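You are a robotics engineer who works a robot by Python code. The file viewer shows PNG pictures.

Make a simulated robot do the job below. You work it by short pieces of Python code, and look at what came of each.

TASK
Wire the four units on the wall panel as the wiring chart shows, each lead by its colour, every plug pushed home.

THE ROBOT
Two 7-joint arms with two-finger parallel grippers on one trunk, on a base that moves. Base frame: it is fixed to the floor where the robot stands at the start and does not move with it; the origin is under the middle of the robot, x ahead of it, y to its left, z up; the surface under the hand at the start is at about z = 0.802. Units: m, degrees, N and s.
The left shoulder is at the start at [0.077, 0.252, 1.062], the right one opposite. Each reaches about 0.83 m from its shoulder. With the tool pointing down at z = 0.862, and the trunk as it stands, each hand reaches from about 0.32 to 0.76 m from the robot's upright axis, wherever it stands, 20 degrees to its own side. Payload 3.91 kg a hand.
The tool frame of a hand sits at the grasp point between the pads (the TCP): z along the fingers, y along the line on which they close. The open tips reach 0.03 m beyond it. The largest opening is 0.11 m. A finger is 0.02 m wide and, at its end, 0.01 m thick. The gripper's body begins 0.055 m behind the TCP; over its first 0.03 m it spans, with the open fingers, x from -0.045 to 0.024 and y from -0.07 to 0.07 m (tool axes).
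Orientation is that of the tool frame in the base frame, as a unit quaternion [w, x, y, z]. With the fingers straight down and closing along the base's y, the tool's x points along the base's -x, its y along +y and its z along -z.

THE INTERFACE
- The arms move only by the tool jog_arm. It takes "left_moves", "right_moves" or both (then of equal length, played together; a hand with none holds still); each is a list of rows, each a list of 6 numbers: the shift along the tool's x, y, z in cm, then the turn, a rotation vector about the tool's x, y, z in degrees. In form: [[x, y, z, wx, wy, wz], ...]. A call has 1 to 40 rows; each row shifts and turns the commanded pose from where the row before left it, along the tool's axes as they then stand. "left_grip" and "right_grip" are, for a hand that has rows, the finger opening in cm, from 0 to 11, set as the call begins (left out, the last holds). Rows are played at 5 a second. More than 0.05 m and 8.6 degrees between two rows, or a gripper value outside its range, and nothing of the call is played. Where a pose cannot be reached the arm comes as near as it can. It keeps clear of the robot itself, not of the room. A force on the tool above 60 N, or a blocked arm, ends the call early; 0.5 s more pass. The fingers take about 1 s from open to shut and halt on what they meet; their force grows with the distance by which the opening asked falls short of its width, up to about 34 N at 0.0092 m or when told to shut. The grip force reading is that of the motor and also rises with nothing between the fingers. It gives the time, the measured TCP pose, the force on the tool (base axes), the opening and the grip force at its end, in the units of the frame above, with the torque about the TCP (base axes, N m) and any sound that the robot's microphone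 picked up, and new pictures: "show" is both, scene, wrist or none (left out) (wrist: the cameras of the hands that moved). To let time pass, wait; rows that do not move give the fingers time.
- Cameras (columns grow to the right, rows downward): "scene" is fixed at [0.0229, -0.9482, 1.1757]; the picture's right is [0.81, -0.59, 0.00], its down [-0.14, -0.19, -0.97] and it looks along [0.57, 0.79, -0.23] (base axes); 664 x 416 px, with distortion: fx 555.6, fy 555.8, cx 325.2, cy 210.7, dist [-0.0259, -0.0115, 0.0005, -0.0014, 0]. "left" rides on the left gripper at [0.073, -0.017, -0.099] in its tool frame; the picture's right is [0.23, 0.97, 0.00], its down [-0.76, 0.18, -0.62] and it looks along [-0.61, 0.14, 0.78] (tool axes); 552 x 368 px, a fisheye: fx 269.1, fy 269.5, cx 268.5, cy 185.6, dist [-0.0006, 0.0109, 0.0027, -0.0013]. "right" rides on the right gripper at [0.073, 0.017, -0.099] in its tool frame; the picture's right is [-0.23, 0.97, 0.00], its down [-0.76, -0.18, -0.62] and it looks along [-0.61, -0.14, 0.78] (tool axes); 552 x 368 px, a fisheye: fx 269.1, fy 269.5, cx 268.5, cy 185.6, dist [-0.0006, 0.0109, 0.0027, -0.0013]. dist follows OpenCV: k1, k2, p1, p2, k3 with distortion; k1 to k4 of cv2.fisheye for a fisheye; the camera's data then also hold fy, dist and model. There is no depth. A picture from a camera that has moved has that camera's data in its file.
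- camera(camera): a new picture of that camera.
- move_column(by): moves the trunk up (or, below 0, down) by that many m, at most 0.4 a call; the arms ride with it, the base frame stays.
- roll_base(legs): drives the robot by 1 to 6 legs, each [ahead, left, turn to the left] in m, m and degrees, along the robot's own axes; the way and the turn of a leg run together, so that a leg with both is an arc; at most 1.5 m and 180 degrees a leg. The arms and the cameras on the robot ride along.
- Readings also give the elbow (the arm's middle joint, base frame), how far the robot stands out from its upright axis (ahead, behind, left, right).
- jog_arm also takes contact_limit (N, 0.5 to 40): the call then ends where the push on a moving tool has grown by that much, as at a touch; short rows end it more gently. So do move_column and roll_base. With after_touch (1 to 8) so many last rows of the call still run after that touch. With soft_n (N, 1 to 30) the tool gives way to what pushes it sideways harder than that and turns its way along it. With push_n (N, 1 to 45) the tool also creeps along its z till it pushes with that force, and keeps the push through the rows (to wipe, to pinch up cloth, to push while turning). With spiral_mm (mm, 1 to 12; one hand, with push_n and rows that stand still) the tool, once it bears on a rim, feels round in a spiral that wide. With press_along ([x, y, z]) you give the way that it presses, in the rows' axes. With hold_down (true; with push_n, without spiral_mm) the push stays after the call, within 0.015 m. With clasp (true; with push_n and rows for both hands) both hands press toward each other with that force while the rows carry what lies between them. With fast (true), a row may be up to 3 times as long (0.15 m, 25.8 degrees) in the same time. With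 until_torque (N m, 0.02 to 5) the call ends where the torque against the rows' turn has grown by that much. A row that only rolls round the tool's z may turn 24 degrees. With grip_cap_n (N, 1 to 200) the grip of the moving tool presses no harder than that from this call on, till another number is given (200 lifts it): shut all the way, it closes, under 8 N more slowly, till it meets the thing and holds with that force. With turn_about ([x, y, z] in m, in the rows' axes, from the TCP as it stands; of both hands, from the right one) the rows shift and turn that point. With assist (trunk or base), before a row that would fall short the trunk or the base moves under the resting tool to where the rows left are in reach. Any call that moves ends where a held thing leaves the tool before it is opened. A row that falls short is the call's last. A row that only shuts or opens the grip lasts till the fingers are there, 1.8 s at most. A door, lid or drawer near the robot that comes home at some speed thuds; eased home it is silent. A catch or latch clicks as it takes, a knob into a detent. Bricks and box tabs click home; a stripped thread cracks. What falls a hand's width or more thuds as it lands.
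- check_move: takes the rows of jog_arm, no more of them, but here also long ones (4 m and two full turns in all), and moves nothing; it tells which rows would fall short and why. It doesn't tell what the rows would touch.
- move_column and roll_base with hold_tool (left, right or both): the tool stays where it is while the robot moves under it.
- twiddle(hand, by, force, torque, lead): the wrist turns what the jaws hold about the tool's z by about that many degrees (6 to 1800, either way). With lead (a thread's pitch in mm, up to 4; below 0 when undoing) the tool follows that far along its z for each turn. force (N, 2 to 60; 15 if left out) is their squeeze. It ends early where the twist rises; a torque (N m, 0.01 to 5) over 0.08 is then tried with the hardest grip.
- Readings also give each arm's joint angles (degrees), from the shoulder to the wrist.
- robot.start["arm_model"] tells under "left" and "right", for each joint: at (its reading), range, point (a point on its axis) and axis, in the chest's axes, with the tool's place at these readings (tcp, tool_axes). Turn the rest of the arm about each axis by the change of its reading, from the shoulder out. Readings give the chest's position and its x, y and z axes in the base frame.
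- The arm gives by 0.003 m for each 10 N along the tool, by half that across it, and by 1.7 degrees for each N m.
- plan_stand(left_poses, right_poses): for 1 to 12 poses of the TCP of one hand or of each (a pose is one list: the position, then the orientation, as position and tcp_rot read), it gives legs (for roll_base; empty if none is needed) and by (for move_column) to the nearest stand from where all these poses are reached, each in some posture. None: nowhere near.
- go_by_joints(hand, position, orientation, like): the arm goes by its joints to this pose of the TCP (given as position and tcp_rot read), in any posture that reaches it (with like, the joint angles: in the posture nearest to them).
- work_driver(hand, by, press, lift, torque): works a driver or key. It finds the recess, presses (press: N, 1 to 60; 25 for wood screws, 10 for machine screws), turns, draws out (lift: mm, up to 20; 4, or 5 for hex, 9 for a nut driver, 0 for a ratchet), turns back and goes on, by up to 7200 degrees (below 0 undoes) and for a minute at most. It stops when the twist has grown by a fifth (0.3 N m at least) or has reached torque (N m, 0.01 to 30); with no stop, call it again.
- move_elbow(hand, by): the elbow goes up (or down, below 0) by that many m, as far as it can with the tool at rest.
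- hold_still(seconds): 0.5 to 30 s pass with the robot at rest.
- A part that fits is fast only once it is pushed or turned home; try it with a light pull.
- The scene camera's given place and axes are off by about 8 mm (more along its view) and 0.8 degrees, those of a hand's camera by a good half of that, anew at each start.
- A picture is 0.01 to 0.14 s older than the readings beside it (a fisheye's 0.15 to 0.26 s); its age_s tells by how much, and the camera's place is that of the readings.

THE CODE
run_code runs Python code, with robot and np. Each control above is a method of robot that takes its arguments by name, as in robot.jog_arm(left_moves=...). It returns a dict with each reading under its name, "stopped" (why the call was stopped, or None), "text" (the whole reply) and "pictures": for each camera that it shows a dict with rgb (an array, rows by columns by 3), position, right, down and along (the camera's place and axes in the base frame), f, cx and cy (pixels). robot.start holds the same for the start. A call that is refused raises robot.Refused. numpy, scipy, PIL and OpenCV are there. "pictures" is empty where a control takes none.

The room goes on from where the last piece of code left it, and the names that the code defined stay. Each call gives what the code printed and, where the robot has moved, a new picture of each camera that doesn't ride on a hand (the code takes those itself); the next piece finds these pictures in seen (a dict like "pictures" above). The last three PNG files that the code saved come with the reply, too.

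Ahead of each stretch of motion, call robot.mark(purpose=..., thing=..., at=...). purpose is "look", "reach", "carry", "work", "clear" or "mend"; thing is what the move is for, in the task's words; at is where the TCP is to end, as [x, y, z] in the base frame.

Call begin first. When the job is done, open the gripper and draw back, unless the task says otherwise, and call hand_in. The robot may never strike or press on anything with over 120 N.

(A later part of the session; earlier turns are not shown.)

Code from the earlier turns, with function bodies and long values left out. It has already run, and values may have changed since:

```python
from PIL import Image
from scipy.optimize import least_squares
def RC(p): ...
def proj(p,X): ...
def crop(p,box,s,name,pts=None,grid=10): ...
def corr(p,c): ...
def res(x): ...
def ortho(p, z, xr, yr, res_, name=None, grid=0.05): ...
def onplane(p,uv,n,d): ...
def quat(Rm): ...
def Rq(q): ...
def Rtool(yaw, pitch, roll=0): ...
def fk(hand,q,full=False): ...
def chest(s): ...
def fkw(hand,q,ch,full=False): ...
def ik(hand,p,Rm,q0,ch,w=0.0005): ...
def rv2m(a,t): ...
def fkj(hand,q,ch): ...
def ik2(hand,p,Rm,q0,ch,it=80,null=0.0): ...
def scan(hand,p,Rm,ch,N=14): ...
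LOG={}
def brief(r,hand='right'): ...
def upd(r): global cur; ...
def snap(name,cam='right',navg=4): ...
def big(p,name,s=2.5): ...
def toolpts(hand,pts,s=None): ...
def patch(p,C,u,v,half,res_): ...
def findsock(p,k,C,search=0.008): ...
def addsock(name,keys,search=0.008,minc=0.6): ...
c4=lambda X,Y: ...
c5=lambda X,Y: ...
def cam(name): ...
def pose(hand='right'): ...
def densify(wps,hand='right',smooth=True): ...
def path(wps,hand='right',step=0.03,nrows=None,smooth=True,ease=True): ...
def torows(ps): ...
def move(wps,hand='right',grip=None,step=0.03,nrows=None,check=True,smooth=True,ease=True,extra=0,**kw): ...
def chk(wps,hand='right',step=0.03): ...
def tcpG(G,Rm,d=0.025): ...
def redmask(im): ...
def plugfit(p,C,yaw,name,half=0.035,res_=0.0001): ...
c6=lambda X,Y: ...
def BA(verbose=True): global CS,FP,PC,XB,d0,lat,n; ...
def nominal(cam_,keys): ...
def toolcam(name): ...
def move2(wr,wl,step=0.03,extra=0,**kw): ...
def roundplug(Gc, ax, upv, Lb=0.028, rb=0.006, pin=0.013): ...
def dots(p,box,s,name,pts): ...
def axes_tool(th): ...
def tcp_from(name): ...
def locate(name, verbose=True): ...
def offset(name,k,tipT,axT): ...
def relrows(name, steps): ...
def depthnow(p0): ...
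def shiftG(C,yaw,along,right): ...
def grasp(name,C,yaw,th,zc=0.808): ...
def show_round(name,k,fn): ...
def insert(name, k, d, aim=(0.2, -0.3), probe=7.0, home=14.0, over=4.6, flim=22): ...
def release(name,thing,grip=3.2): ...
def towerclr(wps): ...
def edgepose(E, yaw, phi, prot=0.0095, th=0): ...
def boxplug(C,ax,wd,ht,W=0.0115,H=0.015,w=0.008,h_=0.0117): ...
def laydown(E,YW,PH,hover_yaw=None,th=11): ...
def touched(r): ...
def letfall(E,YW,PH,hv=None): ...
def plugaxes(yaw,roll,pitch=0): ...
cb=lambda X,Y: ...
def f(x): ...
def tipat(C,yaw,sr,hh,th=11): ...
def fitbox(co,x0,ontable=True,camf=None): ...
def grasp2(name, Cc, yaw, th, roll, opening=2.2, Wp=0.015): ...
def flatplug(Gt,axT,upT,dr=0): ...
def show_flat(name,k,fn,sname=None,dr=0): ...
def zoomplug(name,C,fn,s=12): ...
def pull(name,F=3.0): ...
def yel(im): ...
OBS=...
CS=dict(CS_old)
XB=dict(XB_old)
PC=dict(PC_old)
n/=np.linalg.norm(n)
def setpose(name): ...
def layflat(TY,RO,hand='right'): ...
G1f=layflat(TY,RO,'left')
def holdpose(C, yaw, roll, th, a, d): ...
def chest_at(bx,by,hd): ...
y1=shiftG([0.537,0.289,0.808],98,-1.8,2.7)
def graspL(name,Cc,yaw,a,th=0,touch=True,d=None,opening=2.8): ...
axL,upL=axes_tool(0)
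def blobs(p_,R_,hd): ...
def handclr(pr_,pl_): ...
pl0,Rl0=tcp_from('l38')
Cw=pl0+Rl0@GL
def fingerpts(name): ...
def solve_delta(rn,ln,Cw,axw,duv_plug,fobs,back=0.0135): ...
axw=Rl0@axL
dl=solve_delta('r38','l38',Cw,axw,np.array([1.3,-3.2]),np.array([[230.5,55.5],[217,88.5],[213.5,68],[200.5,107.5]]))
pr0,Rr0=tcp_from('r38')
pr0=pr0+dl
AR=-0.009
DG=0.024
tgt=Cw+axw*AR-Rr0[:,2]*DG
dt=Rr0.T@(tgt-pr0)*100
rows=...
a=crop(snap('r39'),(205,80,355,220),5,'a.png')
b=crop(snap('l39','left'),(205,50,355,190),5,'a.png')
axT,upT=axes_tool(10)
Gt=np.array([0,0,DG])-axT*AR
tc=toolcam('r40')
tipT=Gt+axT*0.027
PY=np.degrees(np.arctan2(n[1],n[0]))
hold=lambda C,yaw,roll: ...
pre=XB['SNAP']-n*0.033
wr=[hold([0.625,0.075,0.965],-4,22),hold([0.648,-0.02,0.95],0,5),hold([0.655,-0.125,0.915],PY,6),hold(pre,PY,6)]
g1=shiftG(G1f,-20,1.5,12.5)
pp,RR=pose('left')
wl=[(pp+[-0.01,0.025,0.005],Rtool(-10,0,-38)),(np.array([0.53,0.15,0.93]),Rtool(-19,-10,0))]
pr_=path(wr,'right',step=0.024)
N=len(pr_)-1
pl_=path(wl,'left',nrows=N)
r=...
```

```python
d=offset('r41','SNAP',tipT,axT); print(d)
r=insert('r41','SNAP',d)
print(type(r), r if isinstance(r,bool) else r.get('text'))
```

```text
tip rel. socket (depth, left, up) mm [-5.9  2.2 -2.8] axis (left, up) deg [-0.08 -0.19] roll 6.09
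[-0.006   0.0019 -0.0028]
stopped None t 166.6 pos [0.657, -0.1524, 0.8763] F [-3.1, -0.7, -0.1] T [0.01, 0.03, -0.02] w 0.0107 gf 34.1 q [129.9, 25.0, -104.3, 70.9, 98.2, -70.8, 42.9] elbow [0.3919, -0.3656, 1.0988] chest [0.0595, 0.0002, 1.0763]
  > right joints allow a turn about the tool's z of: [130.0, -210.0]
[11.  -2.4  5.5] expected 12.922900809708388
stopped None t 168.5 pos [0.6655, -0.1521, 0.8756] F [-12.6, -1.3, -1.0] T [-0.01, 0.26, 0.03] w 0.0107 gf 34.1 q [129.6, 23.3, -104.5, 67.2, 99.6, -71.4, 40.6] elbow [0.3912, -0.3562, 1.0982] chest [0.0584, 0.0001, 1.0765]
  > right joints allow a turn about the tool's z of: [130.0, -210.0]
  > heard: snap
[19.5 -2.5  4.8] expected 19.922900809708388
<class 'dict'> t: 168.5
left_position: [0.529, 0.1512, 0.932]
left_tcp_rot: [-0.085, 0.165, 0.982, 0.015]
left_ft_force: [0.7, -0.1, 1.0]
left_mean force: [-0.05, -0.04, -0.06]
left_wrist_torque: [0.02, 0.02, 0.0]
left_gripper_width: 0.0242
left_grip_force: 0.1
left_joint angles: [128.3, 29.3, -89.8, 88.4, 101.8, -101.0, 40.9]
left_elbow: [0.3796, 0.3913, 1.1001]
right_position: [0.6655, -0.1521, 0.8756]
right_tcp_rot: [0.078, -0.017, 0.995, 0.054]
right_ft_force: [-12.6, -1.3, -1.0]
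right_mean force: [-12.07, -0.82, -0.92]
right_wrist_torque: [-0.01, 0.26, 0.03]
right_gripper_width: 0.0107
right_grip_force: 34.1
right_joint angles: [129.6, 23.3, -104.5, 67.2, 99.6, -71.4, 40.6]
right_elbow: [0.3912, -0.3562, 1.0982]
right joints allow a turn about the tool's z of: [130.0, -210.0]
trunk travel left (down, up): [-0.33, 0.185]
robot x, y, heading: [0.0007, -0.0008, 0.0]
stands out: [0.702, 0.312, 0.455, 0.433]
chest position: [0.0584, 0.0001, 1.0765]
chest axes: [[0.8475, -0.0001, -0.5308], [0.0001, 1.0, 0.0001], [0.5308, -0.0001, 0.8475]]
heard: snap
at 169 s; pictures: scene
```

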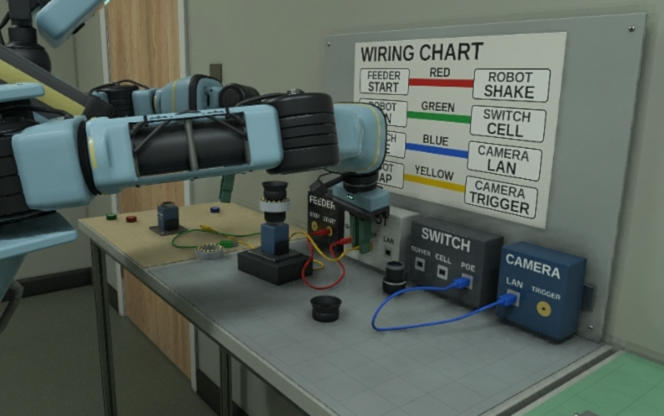

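```python
pull('r41')
snap('r42','right')
import inspect
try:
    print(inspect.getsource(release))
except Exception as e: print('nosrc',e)
addsock('r42',['SHAKE','RLAN']) if False else None
big('r42') if 'big' in globals() else None
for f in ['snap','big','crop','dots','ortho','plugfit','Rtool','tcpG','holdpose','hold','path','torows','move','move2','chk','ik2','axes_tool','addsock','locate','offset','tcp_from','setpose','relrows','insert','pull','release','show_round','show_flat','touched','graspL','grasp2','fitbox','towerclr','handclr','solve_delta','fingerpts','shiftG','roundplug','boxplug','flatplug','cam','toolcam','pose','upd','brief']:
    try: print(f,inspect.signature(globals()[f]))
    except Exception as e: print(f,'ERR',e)
```

```text
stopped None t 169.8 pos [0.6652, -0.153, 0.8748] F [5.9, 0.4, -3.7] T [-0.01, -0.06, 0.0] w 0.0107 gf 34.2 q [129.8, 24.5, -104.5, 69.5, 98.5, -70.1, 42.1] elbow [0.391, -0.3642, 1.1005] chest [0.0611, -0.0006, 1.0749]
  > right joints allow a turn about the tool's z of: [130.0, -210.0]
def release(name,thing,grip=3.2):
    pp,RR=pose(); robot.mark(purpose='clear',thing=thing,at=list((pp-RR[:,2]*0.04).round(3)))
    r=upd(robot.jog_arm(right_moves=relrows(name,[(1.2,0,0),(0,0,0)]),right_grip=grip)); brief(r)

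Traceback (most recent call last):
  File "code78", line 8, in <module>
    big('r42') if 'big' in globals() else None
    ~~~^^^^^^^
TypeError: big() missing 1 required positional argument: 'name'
at 170 s; pictures: scene
```

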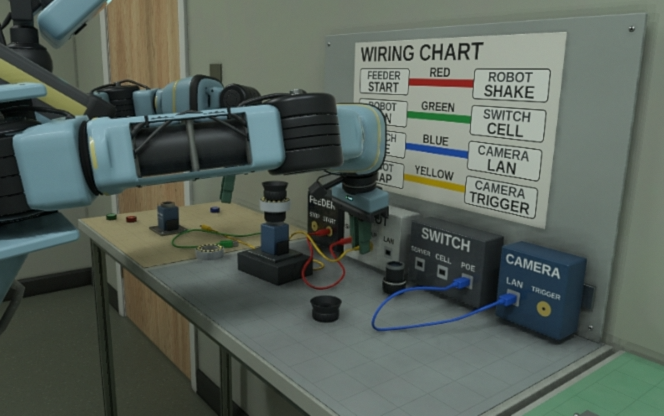

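```python
print([o[:2] for o in OBS if o[0]=='r41'])
big(LOG['r42'],'a.png')
addsock('r42',[o[1] for o in OBS if o[0]=='r41' and o[1]!='SNAP']); locate('r42'); offset('r42','SNAP',tipT,axT); show_round('r42','SNAP','b.png')
```

```text
[('r41', 'STOP'), ('r41', 'SERVER'), ('r41', 'CELL')]
r42 STOP [512.6 121.4] 0.95 [-3.  0.]
r42 SERVER [ 96.1 234. ] 0.98 [0.6 0. ]
r42 CELL [ 53.8 245.2] 0.98 [1.2 0. ]
r42 shift [-0.4  0.1  1.6] [-0.02 -0.06  0.  ] res [[-0.2, 0.0], [-0.0, 0.0], [0.1, -0.0]]
tip rel. socket (depth, left, up) mm [13.7 -0.3 -0. ] axis (left, up) deg [-0.19  0.1 ] roll 6.36
at 170 s; pictures: a.png, b.png
```

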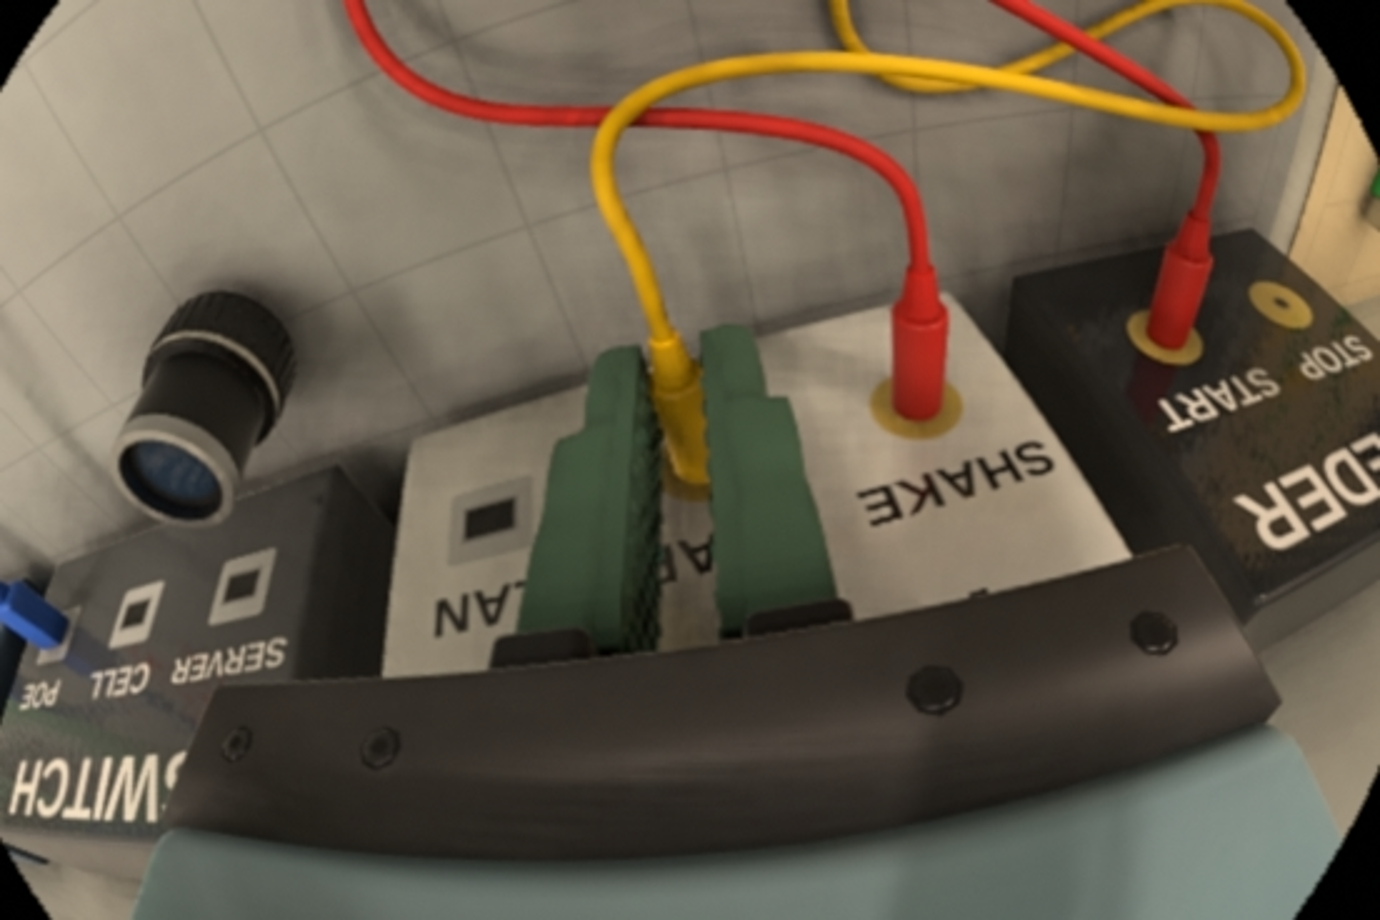

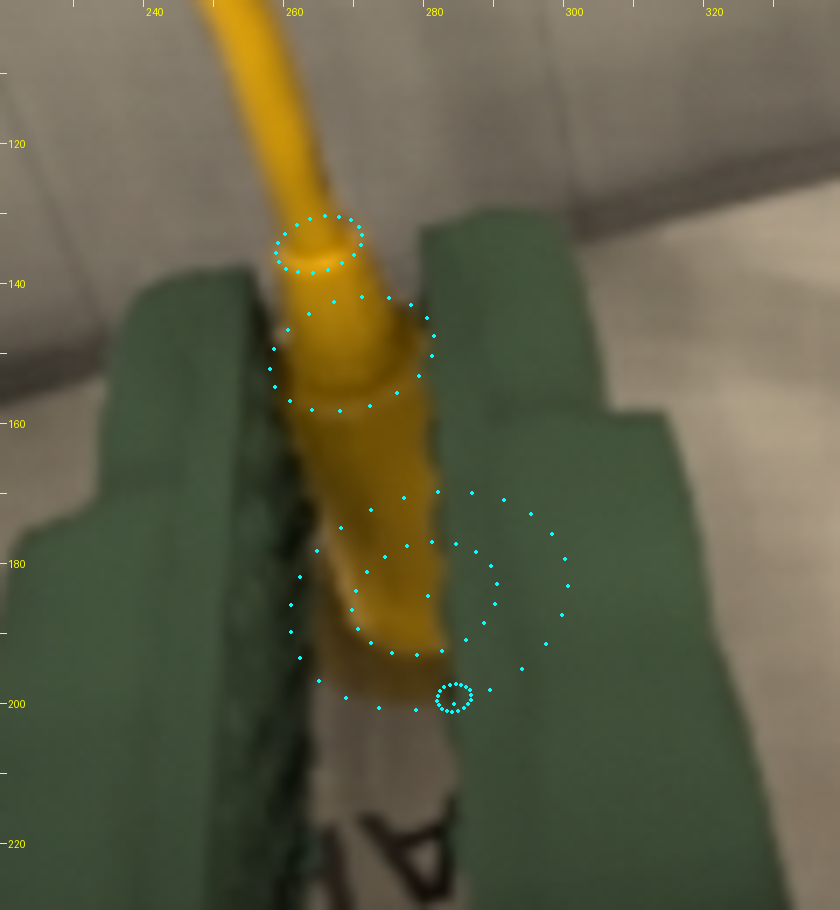

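```python
snap('l43','left'); snap('s43','scene')
big(LOG['l43'],'a.png')
print(g1, y1)
print([k for k in PC if k.startswith('l')], CS)
plugfit(cam('l43'),[g1[0],g1[1],0.817],-19,'b.png')
ortho(cam('l43'),0.806,(0.40,0.75),(0.0,0.36),0.0004,'c.png')
print(pose('left'), tcp_from('l43'))
```

```text
[0.519  0.1342 0.8091] [0.5399 0.2876 0.808 ]
['l0', 'l5', 'l31'] {'scene': array([-0.0021,  0.0032, -0.0018, -0.0036, -0.0094, -0.0154]), 'left': array([-0.0003,  0.0024,  0.0039, -0.0058,  0.0004,  0.0029]), 'right': array([-0.0019, -0.0028,  0.0061, -0.0021,  0.001 , -0.0017])}
(array([0.5319, 0.1519, 0.9312]), array([[-0.9307,  0.3269, -0.1641],
       [ 0.3217,  0.9451,  0.0579],
       [ 0.174 ,  0.0011, -0.9847]])) (array([0.5317, 0.1521, 0.9298]), array([[-0.9303,  0.329 , -0.1618],
       [ 0.3241,  0.9443,  0.057 ],
       [ 0.1714,  0.0006, -0.9852]]))
at 170 s; pictures: a.png, b.png, c.png
```

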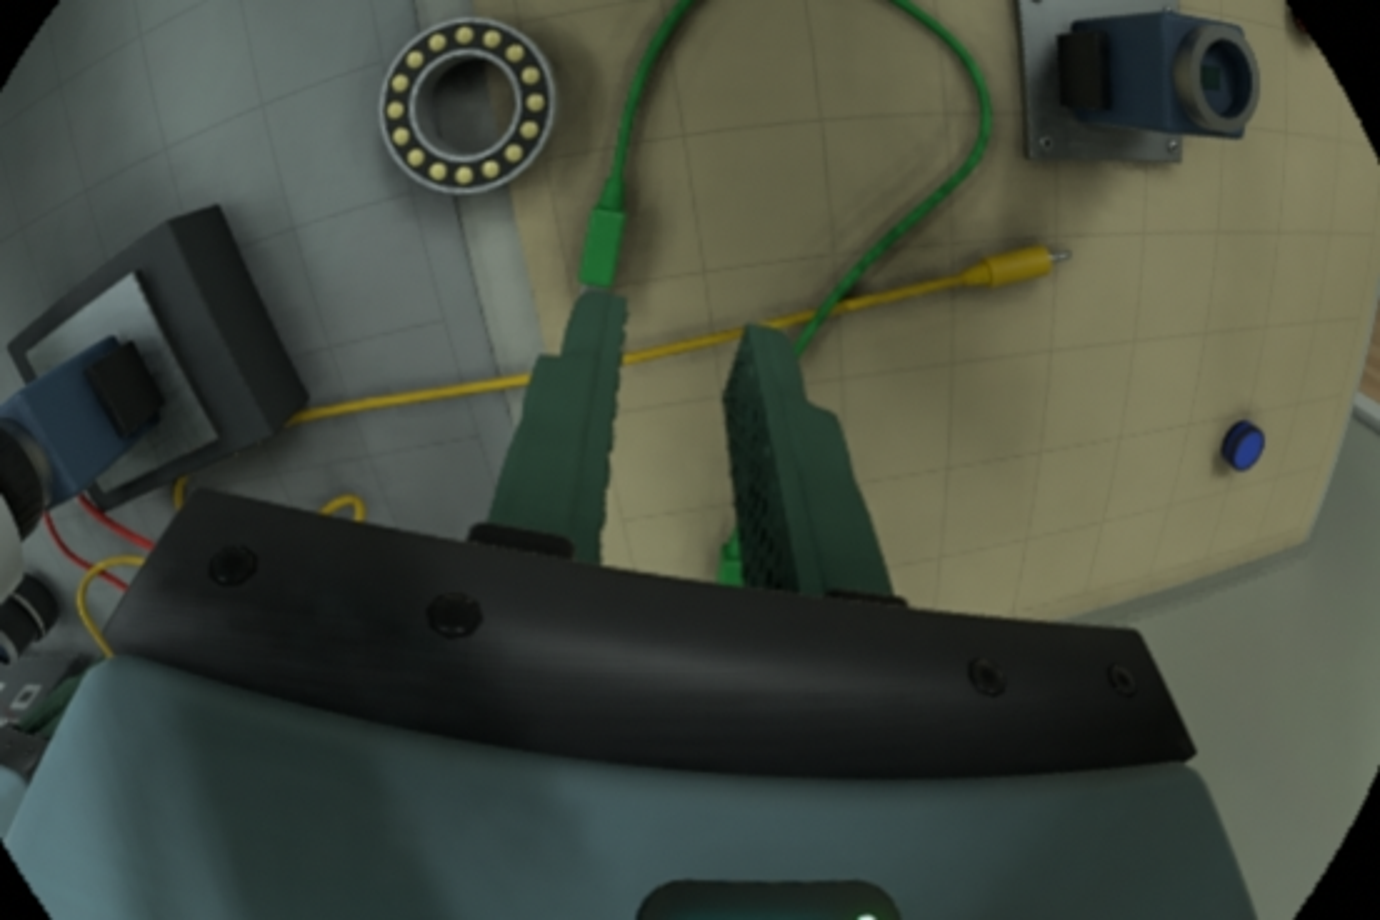

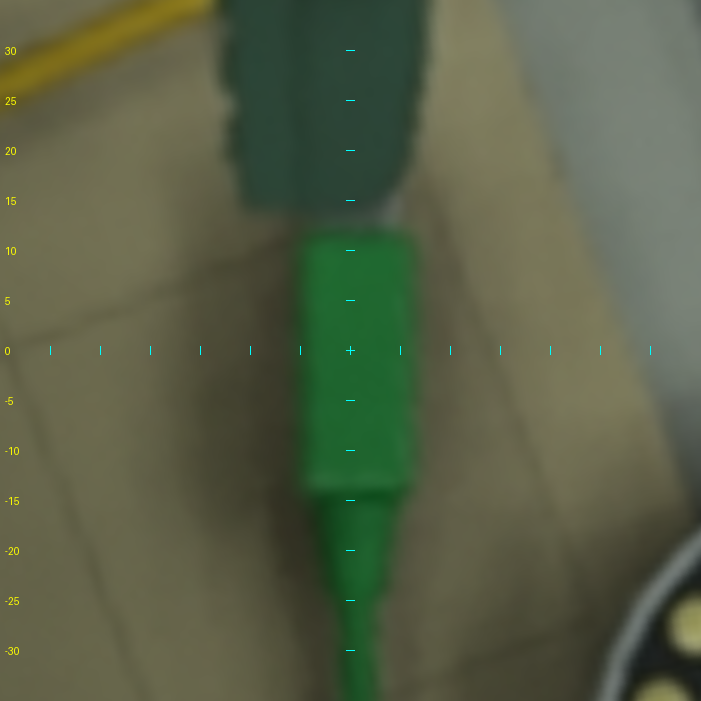

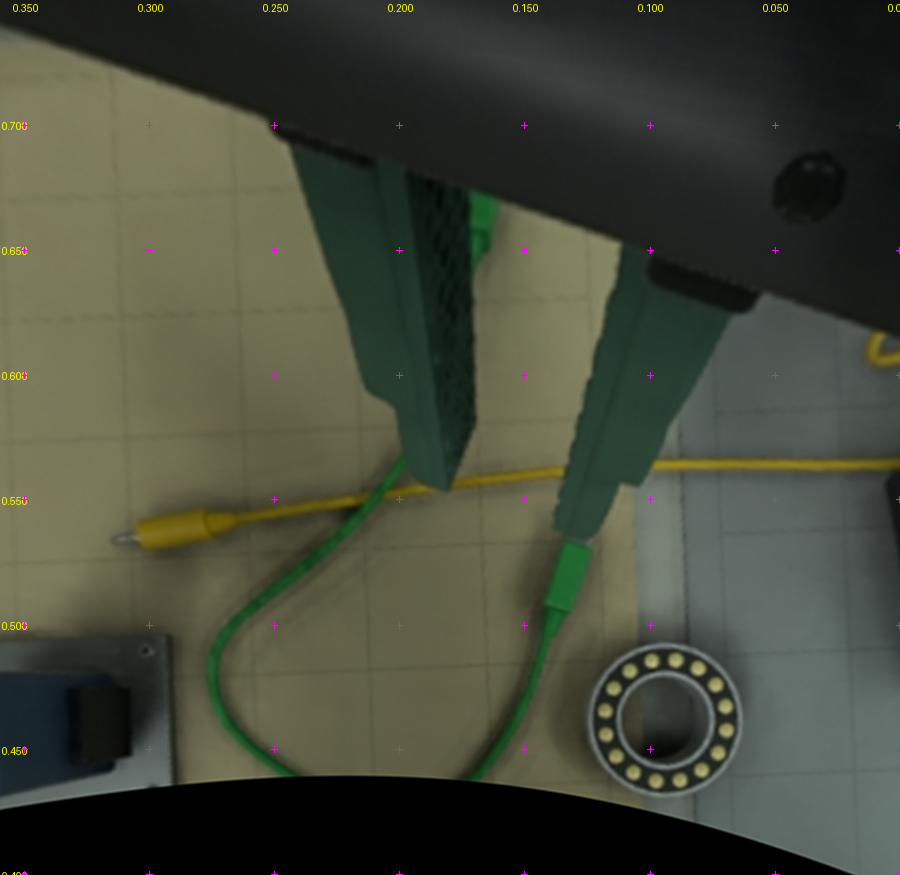

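```python
g1=shiftG([g1[0],g1[1],0.8095],-19,-1.2,0.8); yg=-18.5; AL=0.015; DL=0.027; thL=-10
release('r42','yellow plug in ROBOT SNAP',grip=2.8)
pr,Rr=pose()
wr=[(pr+[-0.004,0,0.04],Rr),hold([0.648,-0.10,0.95],0,6)]
wl=[holdpose(g1+[0,0,0.035],yg,0,thL,AL,DL)]
towerclr(wr)
robot.mark(purpose='reach',thing='green plug',at=list(holdpose(g1,yg,0,thL,AL,DL)[0].round(3)))
r=move2(wr,wl,extra=2,left_grip=2.6)
snap('l44','left'); snap('r44','right')
plugfit(cam('l44'),[g1[0],g1[1],0.817],yg,'b.png'); big(LOG['r44'],'a.png',2)
print(pose('left')[0],tcp_from('l44')[0])
```

```text
stopped None t 170.3 pos [0.664, -0.1535, 0.8763] F [-0.3, -0.5, 0.2] T [0.01, -0.02, -0.02] w 0.0277 gf 0.0 q [129.8, 24.6, -104.4, 69.8, 98.4, -70.1, 42.3] elbow [0.3874, -0.3635, 1.0992] chest [0.0594, -0.0004, 1.074]
  > right joints allow a turn about the tool's z of: [130.0, -210.0]
tower clearance 0.045
stopped None t 172.2 pos [0.634, -0.1013, 0.9736] F [0.0, 0.0, -0.5] T [0.0, 0.0, 0.04] w 0.0277 gf 0.0 q [139.5, 20.4, -102.5, 72.8, 103.8, -78.4, 51.5] elbow [0.3844, -0.3393, 1.1499] chest [0.0599, -0.0005, 1.0744]
  > left joints allow a turn about the tool's z of: [210.0, -130.0]
  > right joints allow a turn about the tool's z of: [120.0, -220.0]
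stopped None t 172.2 pos [0.534, 0.1281, 0.8705] F [0.0, 0.5, 0.1] T [0.0, -0.02, -0.05] w 0.0262 gf 0.0 q [122.4, 25.8, -91.7, 86.5, 97.1, -96.0, 42.2] elbow [0.3894, 0.3708, 1.0671] chest [0.0599, -0.0005, 1.0744]
  > left joints allow a turn about the tool's z of: [210.0, -130.0]
  > right joints allow a turn about the tool's z of: [120.0, -220.0]
[0.534  0.1281 0.8705] [0.5352 0.128  0.8698]
at 172 s; pictures: scene, b.png, a.png
```

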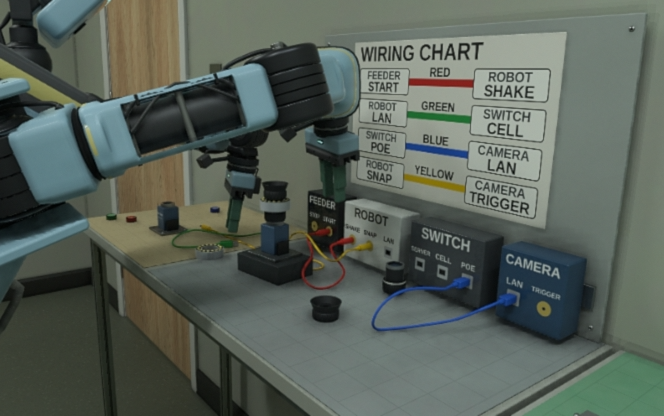

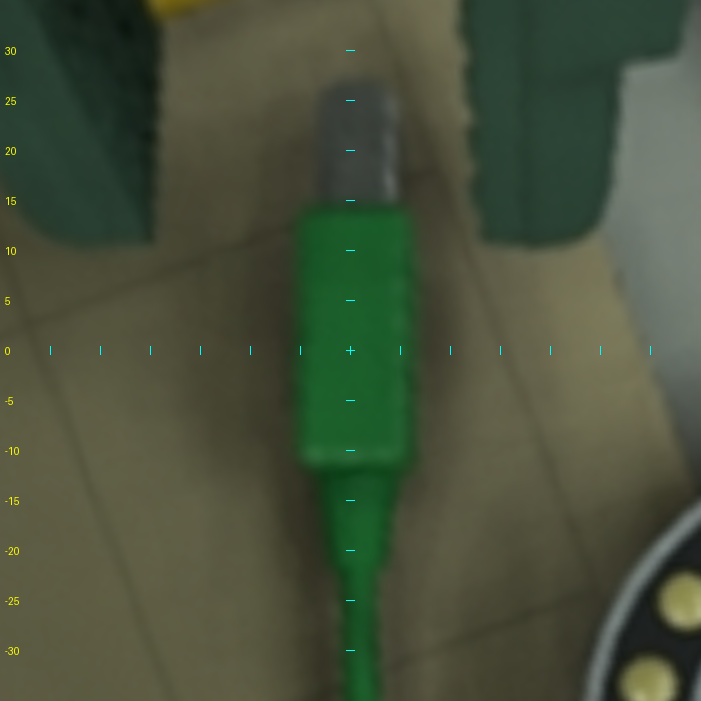

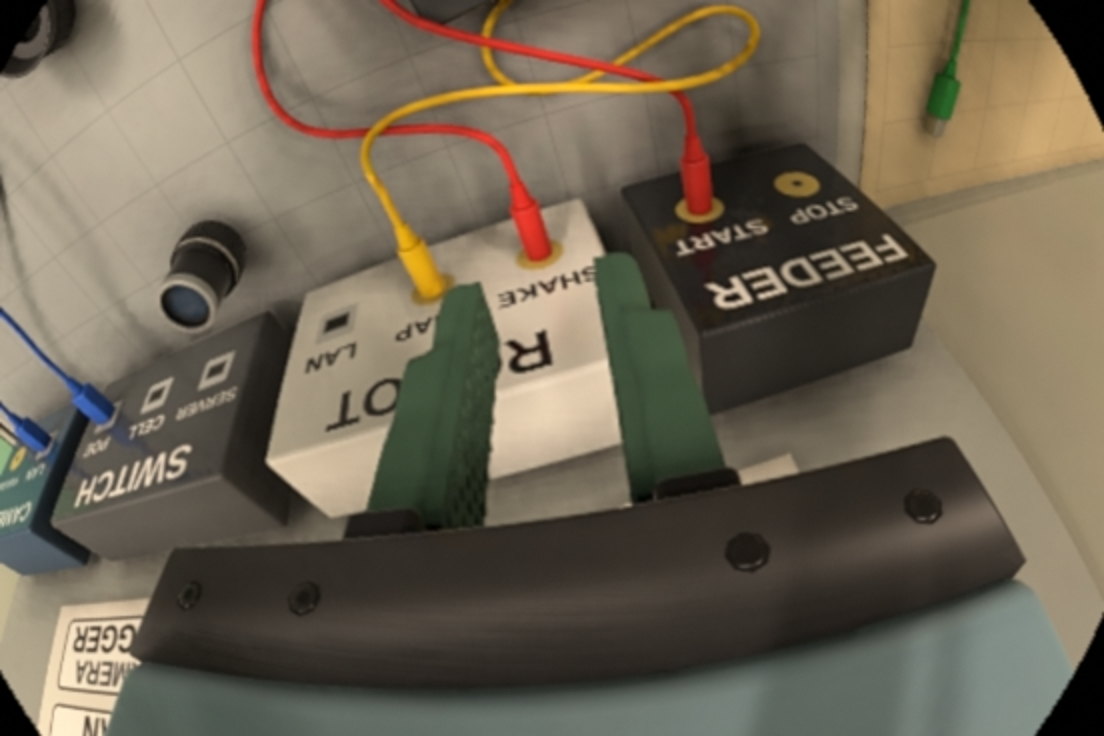

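```python
g1=shiftG(g1,yg,1.4,0.6)
DL=graspL('l44',g1,yg,a=AL,th=thL,touch=False,d=DL,opening=2.6)
axL,upL=axes_tool(thL); GL=np.array([0,0,DL])-axL*AL
snap('l45','left')
pp,RR=tcp_from('l45'); c=cam('l45'); print(pp,pose('left')[0], pp+RR@GL, g1)
W=boxplug(pp+RR@GL,RR@axL,RR@np.cross(upL,axL),RR@upL)
u,v=proj(c,pp+RR@GL)[0].astype(int)
dots(c,(u-60,v-60,u+60,v+60),7,'b.png',proj(c,W))
```

```text
stopped None t 173.5 pos [0.5368, 0.1274, 0.8369] F [-0.1, 1.1, -0.5] T [0.0, 0.0, -0.02] w 0.0262 gf 0.0 q [120.0, 25.3, -93.8, 85.3, 95.2, -92.7, 41.9] elbow [0.3908, 0.3679, 1.0496] chest [0.0599, -0.0004, 1.0743]
  > left joints allow a turn about the tool's z of: [210.0, -130.0]
err mm [-0.6  0.8  0.8] deg [0.05 0.1  0.37]
stopped None t 174.5 pos [0.5369, 0.1273, 0.8369] F [-0.1, -0.4, 0.2] T [0.01, -0.02, 0.0] w 0.0108 gf 34.1 q [120.0, 25.2, -93.8, 85.3, 95.2, -92.7, 41.9] elbow [0.3908, 0.3679, 1.0496] chest [0.0599, -0.0004, 1.0743]
  > left joints allow a turn about the tool's z of: [210.0, -130.0]
[0.5366 0.1267 0.8375] [0.5369 0.1273 0.8369] [0.5179 0.1328 0.8109] [0.5187 0.1328 0.8095]
at 175 s; pictures: scene, b.png
```

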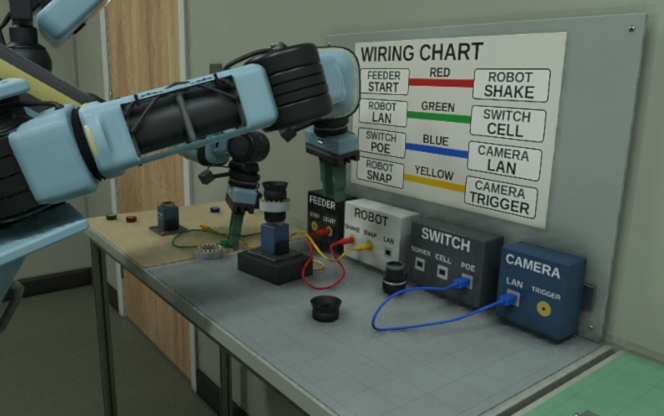

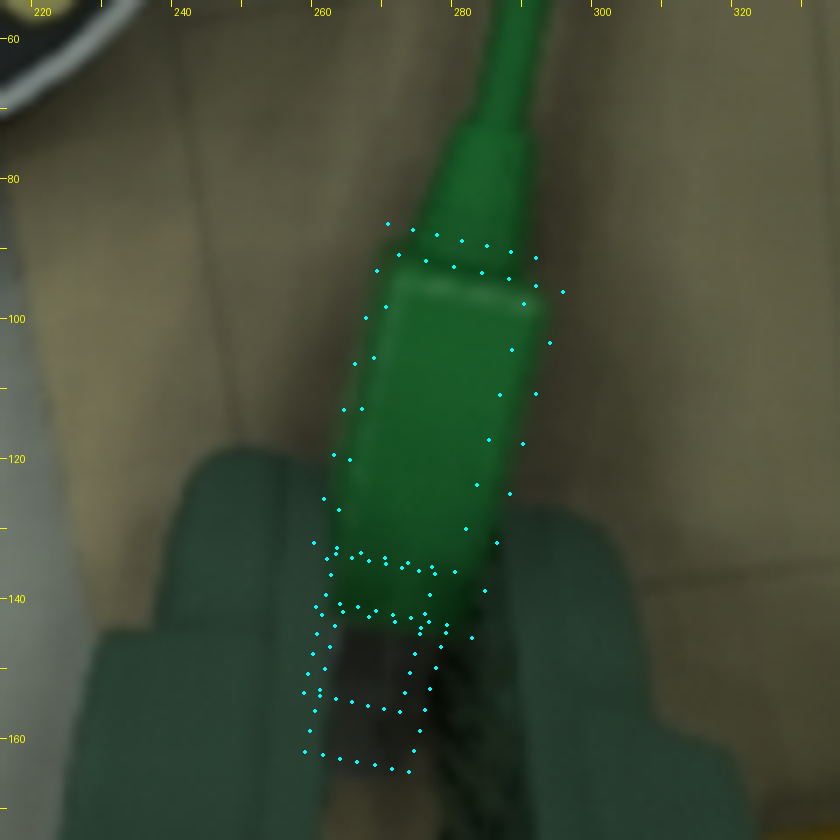

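```python
AL=0.0141; DL=0.028; GL=np.array([0,0,DL])-axL*AL
H=np.array([0.585,0.125,0.965]); yh=-8; DG=0.026; AR=-0.009
PL=holdpose(H,yh,-45,thL,AL,DL); PR=holdpose(H,yh,45,10,AR,DG); PRpre=(PR[0]-PR[1][:,2]*0.04,PR[1])
wl=[holdpose(g1+[0.004,0,0.04],yg,-3,thL,AL,DL),holdpose([0.555,0.135,0.92],-12,-25,thL,AL,DL),PL]
wr=[holdpose([0.63,-0.02,0.985],-2,18,10,AR,DG),PRpre]
towerclr(wr)
pr_=path(wr,'right',0.03); pl_=path(wl,'left',nrows=len(pr_)-1); print(len(pr_),handclr(pr_,pl_), handclr([PR],[PL]))
print(robot.check_move(right_moves=torows(pr_+[PR]),left_moves=torows(pl_+[PL]))['text'])
print(max(np.linalg.norm(np.array(torows(pl_))[:,3:],axis=1)),max(np.linalg.norm(np.array(torows(pr_))[:,3:],axis=1)))
print(PL[0],PR[0],PRpre[0])
```

```text
tower clearance 0.027
10 [0.098 0.091 0.078 0.082 0.092 0.084 0.074 0.072 0.076 0.079] [0.049]
every row is in reach
7.20177658959707 6.34954124559166
[0.6065 0.1417 0.9845] [0.5691 0.109  0.9831] [0.5583 0.0823 1.011 ]
at 175 s; pictures: scene
```

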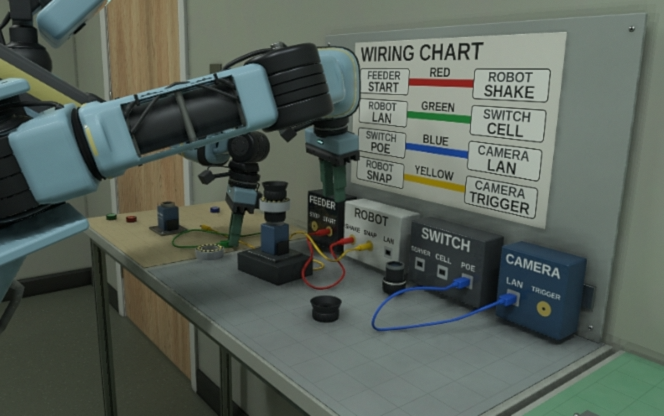

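```python
robot.mark(purpose='carry',thing='green plug to the right hand',at=list(PL[0].round(3)))
r=move2(wr,wl,step=0.026,extra=2,right_grip=2.8)
snap('l46','left'); snap('r46','right')
def handover_view(ln,rn,kind='box'):
    pp,RR=tcp_from(ln); Cw=pp+RR@GL; axw=RR@axL; upw=RR@upL
    W=boxplug(Cw,axw,np.cross(upw,axw),upw) if kind=='box' else roundplug(Cw,axw,upw,Lb=0.027,pin=0.0135)
    cR,cL=cam(rn),cam(ln)
    u,v=proj(cR,Cw)[0].astype(int); a=dots(cR,(u-45,v-45,u+45,v+45),8,'a.png',proj(cR,W))
    F=fingerpts(rn); uv=proj(cL,np.vstack([F,Cw])); u,v=((uv.min(0)+uv.max(0))/2).astype(int); h=max(70,int((uv.max(0)-uv.min(0)).max()/2)+20)
    b=dots(cL,(u-h,v-h,u+h,v+h),900/(2*h),'b.png',proj(cL,np.vstack([W,F])))
    print('plug',Cw,'axis',axw,'finger px',proj(cL,F).round(1).tolist(),'plug rear px',proj(cR,Cw-axw*0.013).round(1))
    return Cw,axw,upw
Cw,axw,upw=handover_view('l46','r46')
Image.fromarray(np.hstack([LOG['l46']['rgb'],LOG['r46']['rgb']])).resize((1656,552),Image.BICUBIC).save('c.png')
```

```text
stopped None t 177.2 pos [0.5592, 0.0813, 1.0084] F [-0.8, 0.2, 0.1] T [0.0, 0.01, 0.0] w 0.0277 gf 0.0 q [134.6, 18.7, -93.9, 92.8, 96.1, -44.3, 88.0] elbow [0.3921, -0.3289, 1.138] chest [0.0598, -0.0008, 1.0779]
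  > left joints allow a turn about the tool's z of: [200.0, -160.0]
  > right joints allow a turn about the tool's z of: [120.0, -260.0]
stopped None t 177.2 pos [0.6071, 0.1421, 0.985] F [0.7, -0.5, 0.1] T [-0.02, -0.01, -0.02] w 0.0108 gf 34.4 q [118.1, 29.1, -71.8, 59.9, 124.5, -93.6, 23.6] elbow [0.3797, 0.3911, 1.0573] chest [0.0598, -0.0008, 1.0779]
  > left joints allow a turn about the tool's z of: [200.0, -160.0]
  > right joints allow a turn about the tool's z of: [120.0, -260.0]
plug [0.5862 0.1254 0.9649] axis [ 0.9908 -0.1356 -0.0003] finger px [[228.2, 54.5], [215.9, 86.5], [221.5, 55.8], [206.8, 95.3]] plug rear px [[275.2 117.6]]
at 177 s; pictures: scene, a.png, b.png, c.png
```

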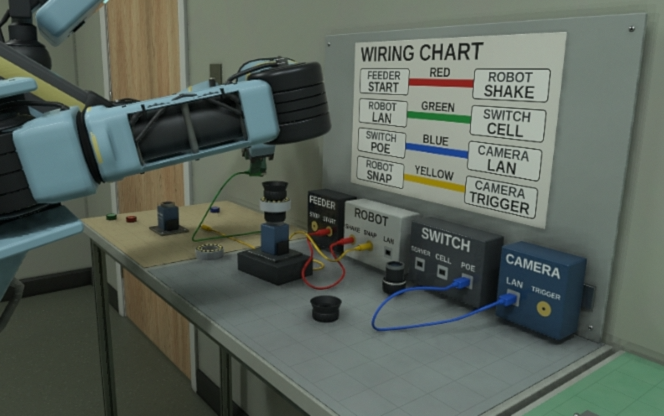

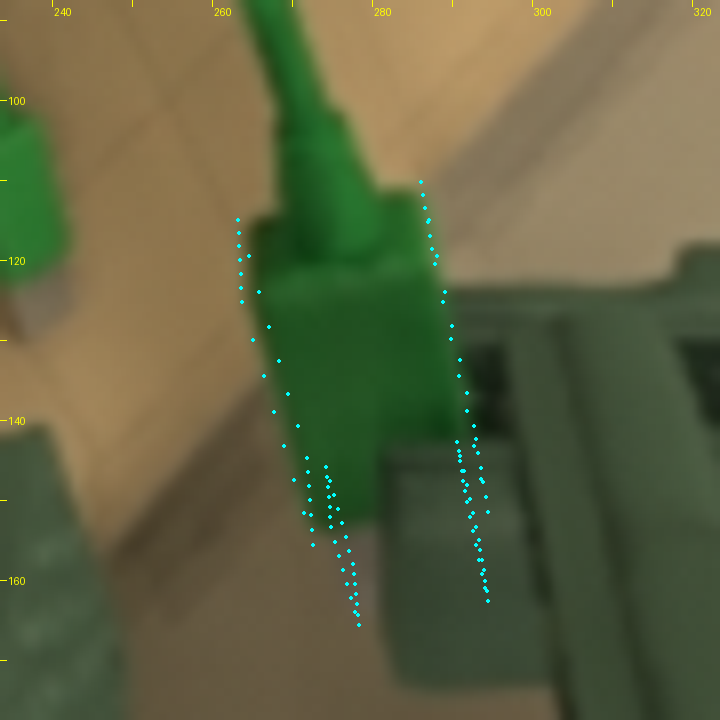

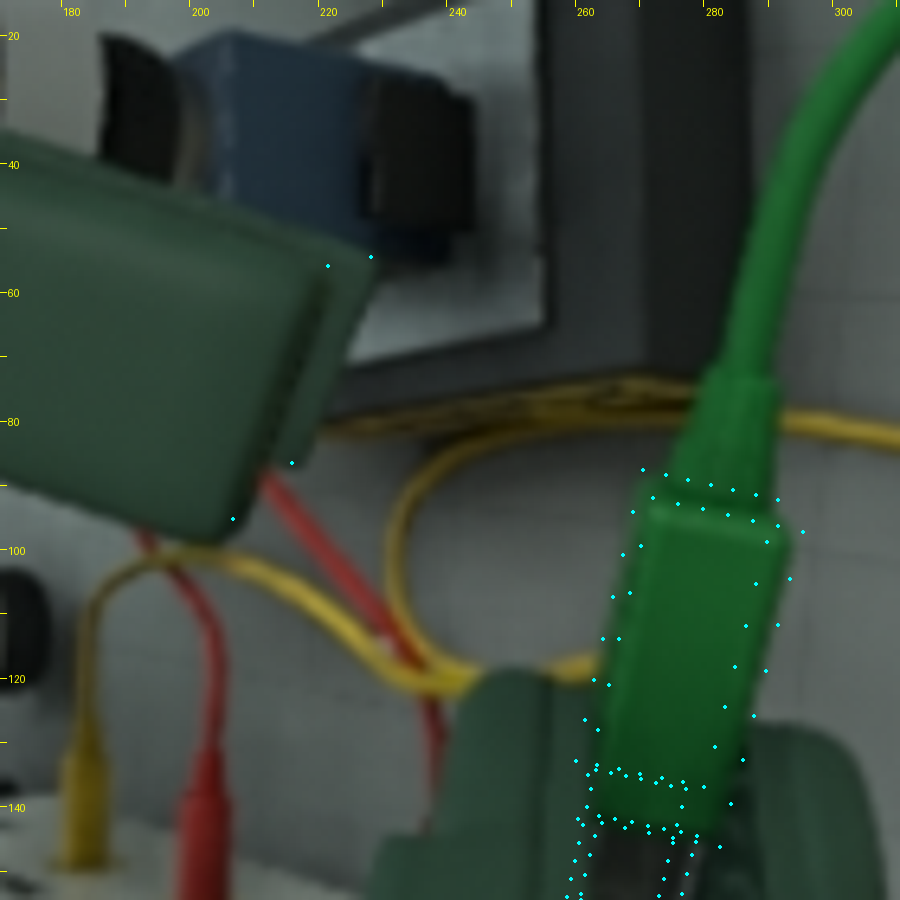

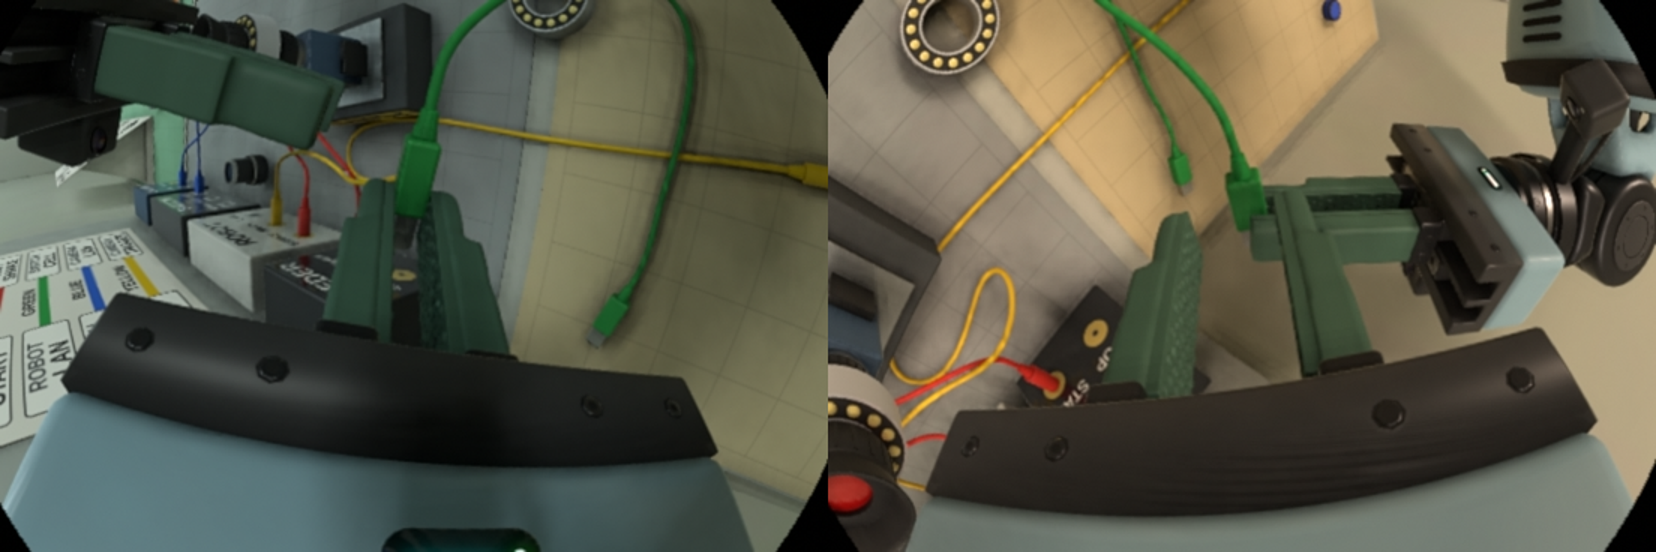

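```python
def slide_in(ln,rn,Cw,axw,duv,fobs,back=0.013):
    dl=solve_delta(rn,ln,Cw,axw,np.array(duv),np.array(fobs),back=back)
    pp,RR=tcp_from(rn); pp=pp+dl
    axT_,upT_=axes_tool(10); Gt_=np.array([0,0,DG])-axT_*AR
    step=RR.T@(Cw-RR@Gt_-pp); print('step mm',(step*1000).round(1),'axis in right tool',(RR.T@axw).round(3),'want',axT_.round(3))
    return step
fobs=proj(cam('l46'),fingerpts('r46'))+[1.0,0.7]
step=slide_in('l46','r46',Cw,axw,(0.3,0.5),fobs)
print('left up axis in right tool',(tcp_from('r46')[1].T@upw).round(3))
s=step*100
rows=[[s[0]*0.8,s[1]*0.8,s[2]*0.15,0,0,0],[s[0]*0.2,s[1]*0.2,s[2]*0.15,0,0,0]]+[[0,0,s[2]*0.14,0,0,0]]*5
rows=[[float(v) for v in r_] for r_ in rows]
robot.mark(purpose='reach',thing='green plug in the left hand',at=list(PR[0].round(3)))
r=upd(robot.jog_arm(right_moves=rows+[[0]*6]*2,contact_limit=4)); brief(r); brief(r,'left')
snap('l47','left'); snap('r47','right')
Cw,axw,upw=handover_view('l47','r47')
pp,RR=tcp_from('r47'); print('plug in right tool',(RR.T@(Cw-pp)*1000).round(1),'want',((np.array([0,0,DG])-axT*AR)*1000).round(1))
Image.fromarray(np.hstack([LOG['l47']['rgb'],LOG['r47']['rgb']])).resize((1656,552),Image.BICUBIC).save('c.png')
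```

```text
right hand is off by (its tool axes, mm) [-0.1 -0.1  0.6] [-0.2 -0.5  0.  -0.2  0.  -0.2  0.3 -0.1  0.2 -0.1]
step mm [-0.8  3.4 37.6] axis in right tool [-0.984 -0.002  0.176] want [-0.985  0.     0.174]
left up axis in right tool [-0.002  1.     0.001]
stopped None t 179.3 pos [0.5706, 0.1087, 0.9864] F [0.5, 1.2, 0.1] T [0.01, -0.01, -0.01] w 0.0277 gf 0.1 q [131.9, 13.8, -94.6, 87.4, 94.4, -43.0, 87.3] elbow [0.407, -0.3001, 1.1219] chest [0.0599, -0.0008, 1.0779]
  > right joints allow a turn about the tool's z of: [120.0, -260.0]
stopped None t 179.3 pos [0.6071, 0.142, 0.9849] F [0.1, -0.6, -0.2] T [0.0, 0.0, -0.02] w 0.0108 gf 34.2 q [118.1, 29.1, -71.8, 59.9, 124.5, -93.6, 23.7] elbow [0.3797, 0.3911, 1.0573] chest [0.0599, -0.0008, 1.0779]
  > right joints allow a turn about the tool's z of: [120.0, -260.0]
plug [0.5863 0.1254 0.9648] axis [ 0.9907 -0.1359 -0.0003] finger px [[287.6, 80.8], [273.6, 112.2], [295.1, 88.4], [277.5, 126.8]] plug rear px [[267.8 146.1]]
plug in right tool [-8.6 -1.1 30. ] want [-8.9  0.  27.6]
at 179 s; pictures: scene, a.png, b.png, c.png
```

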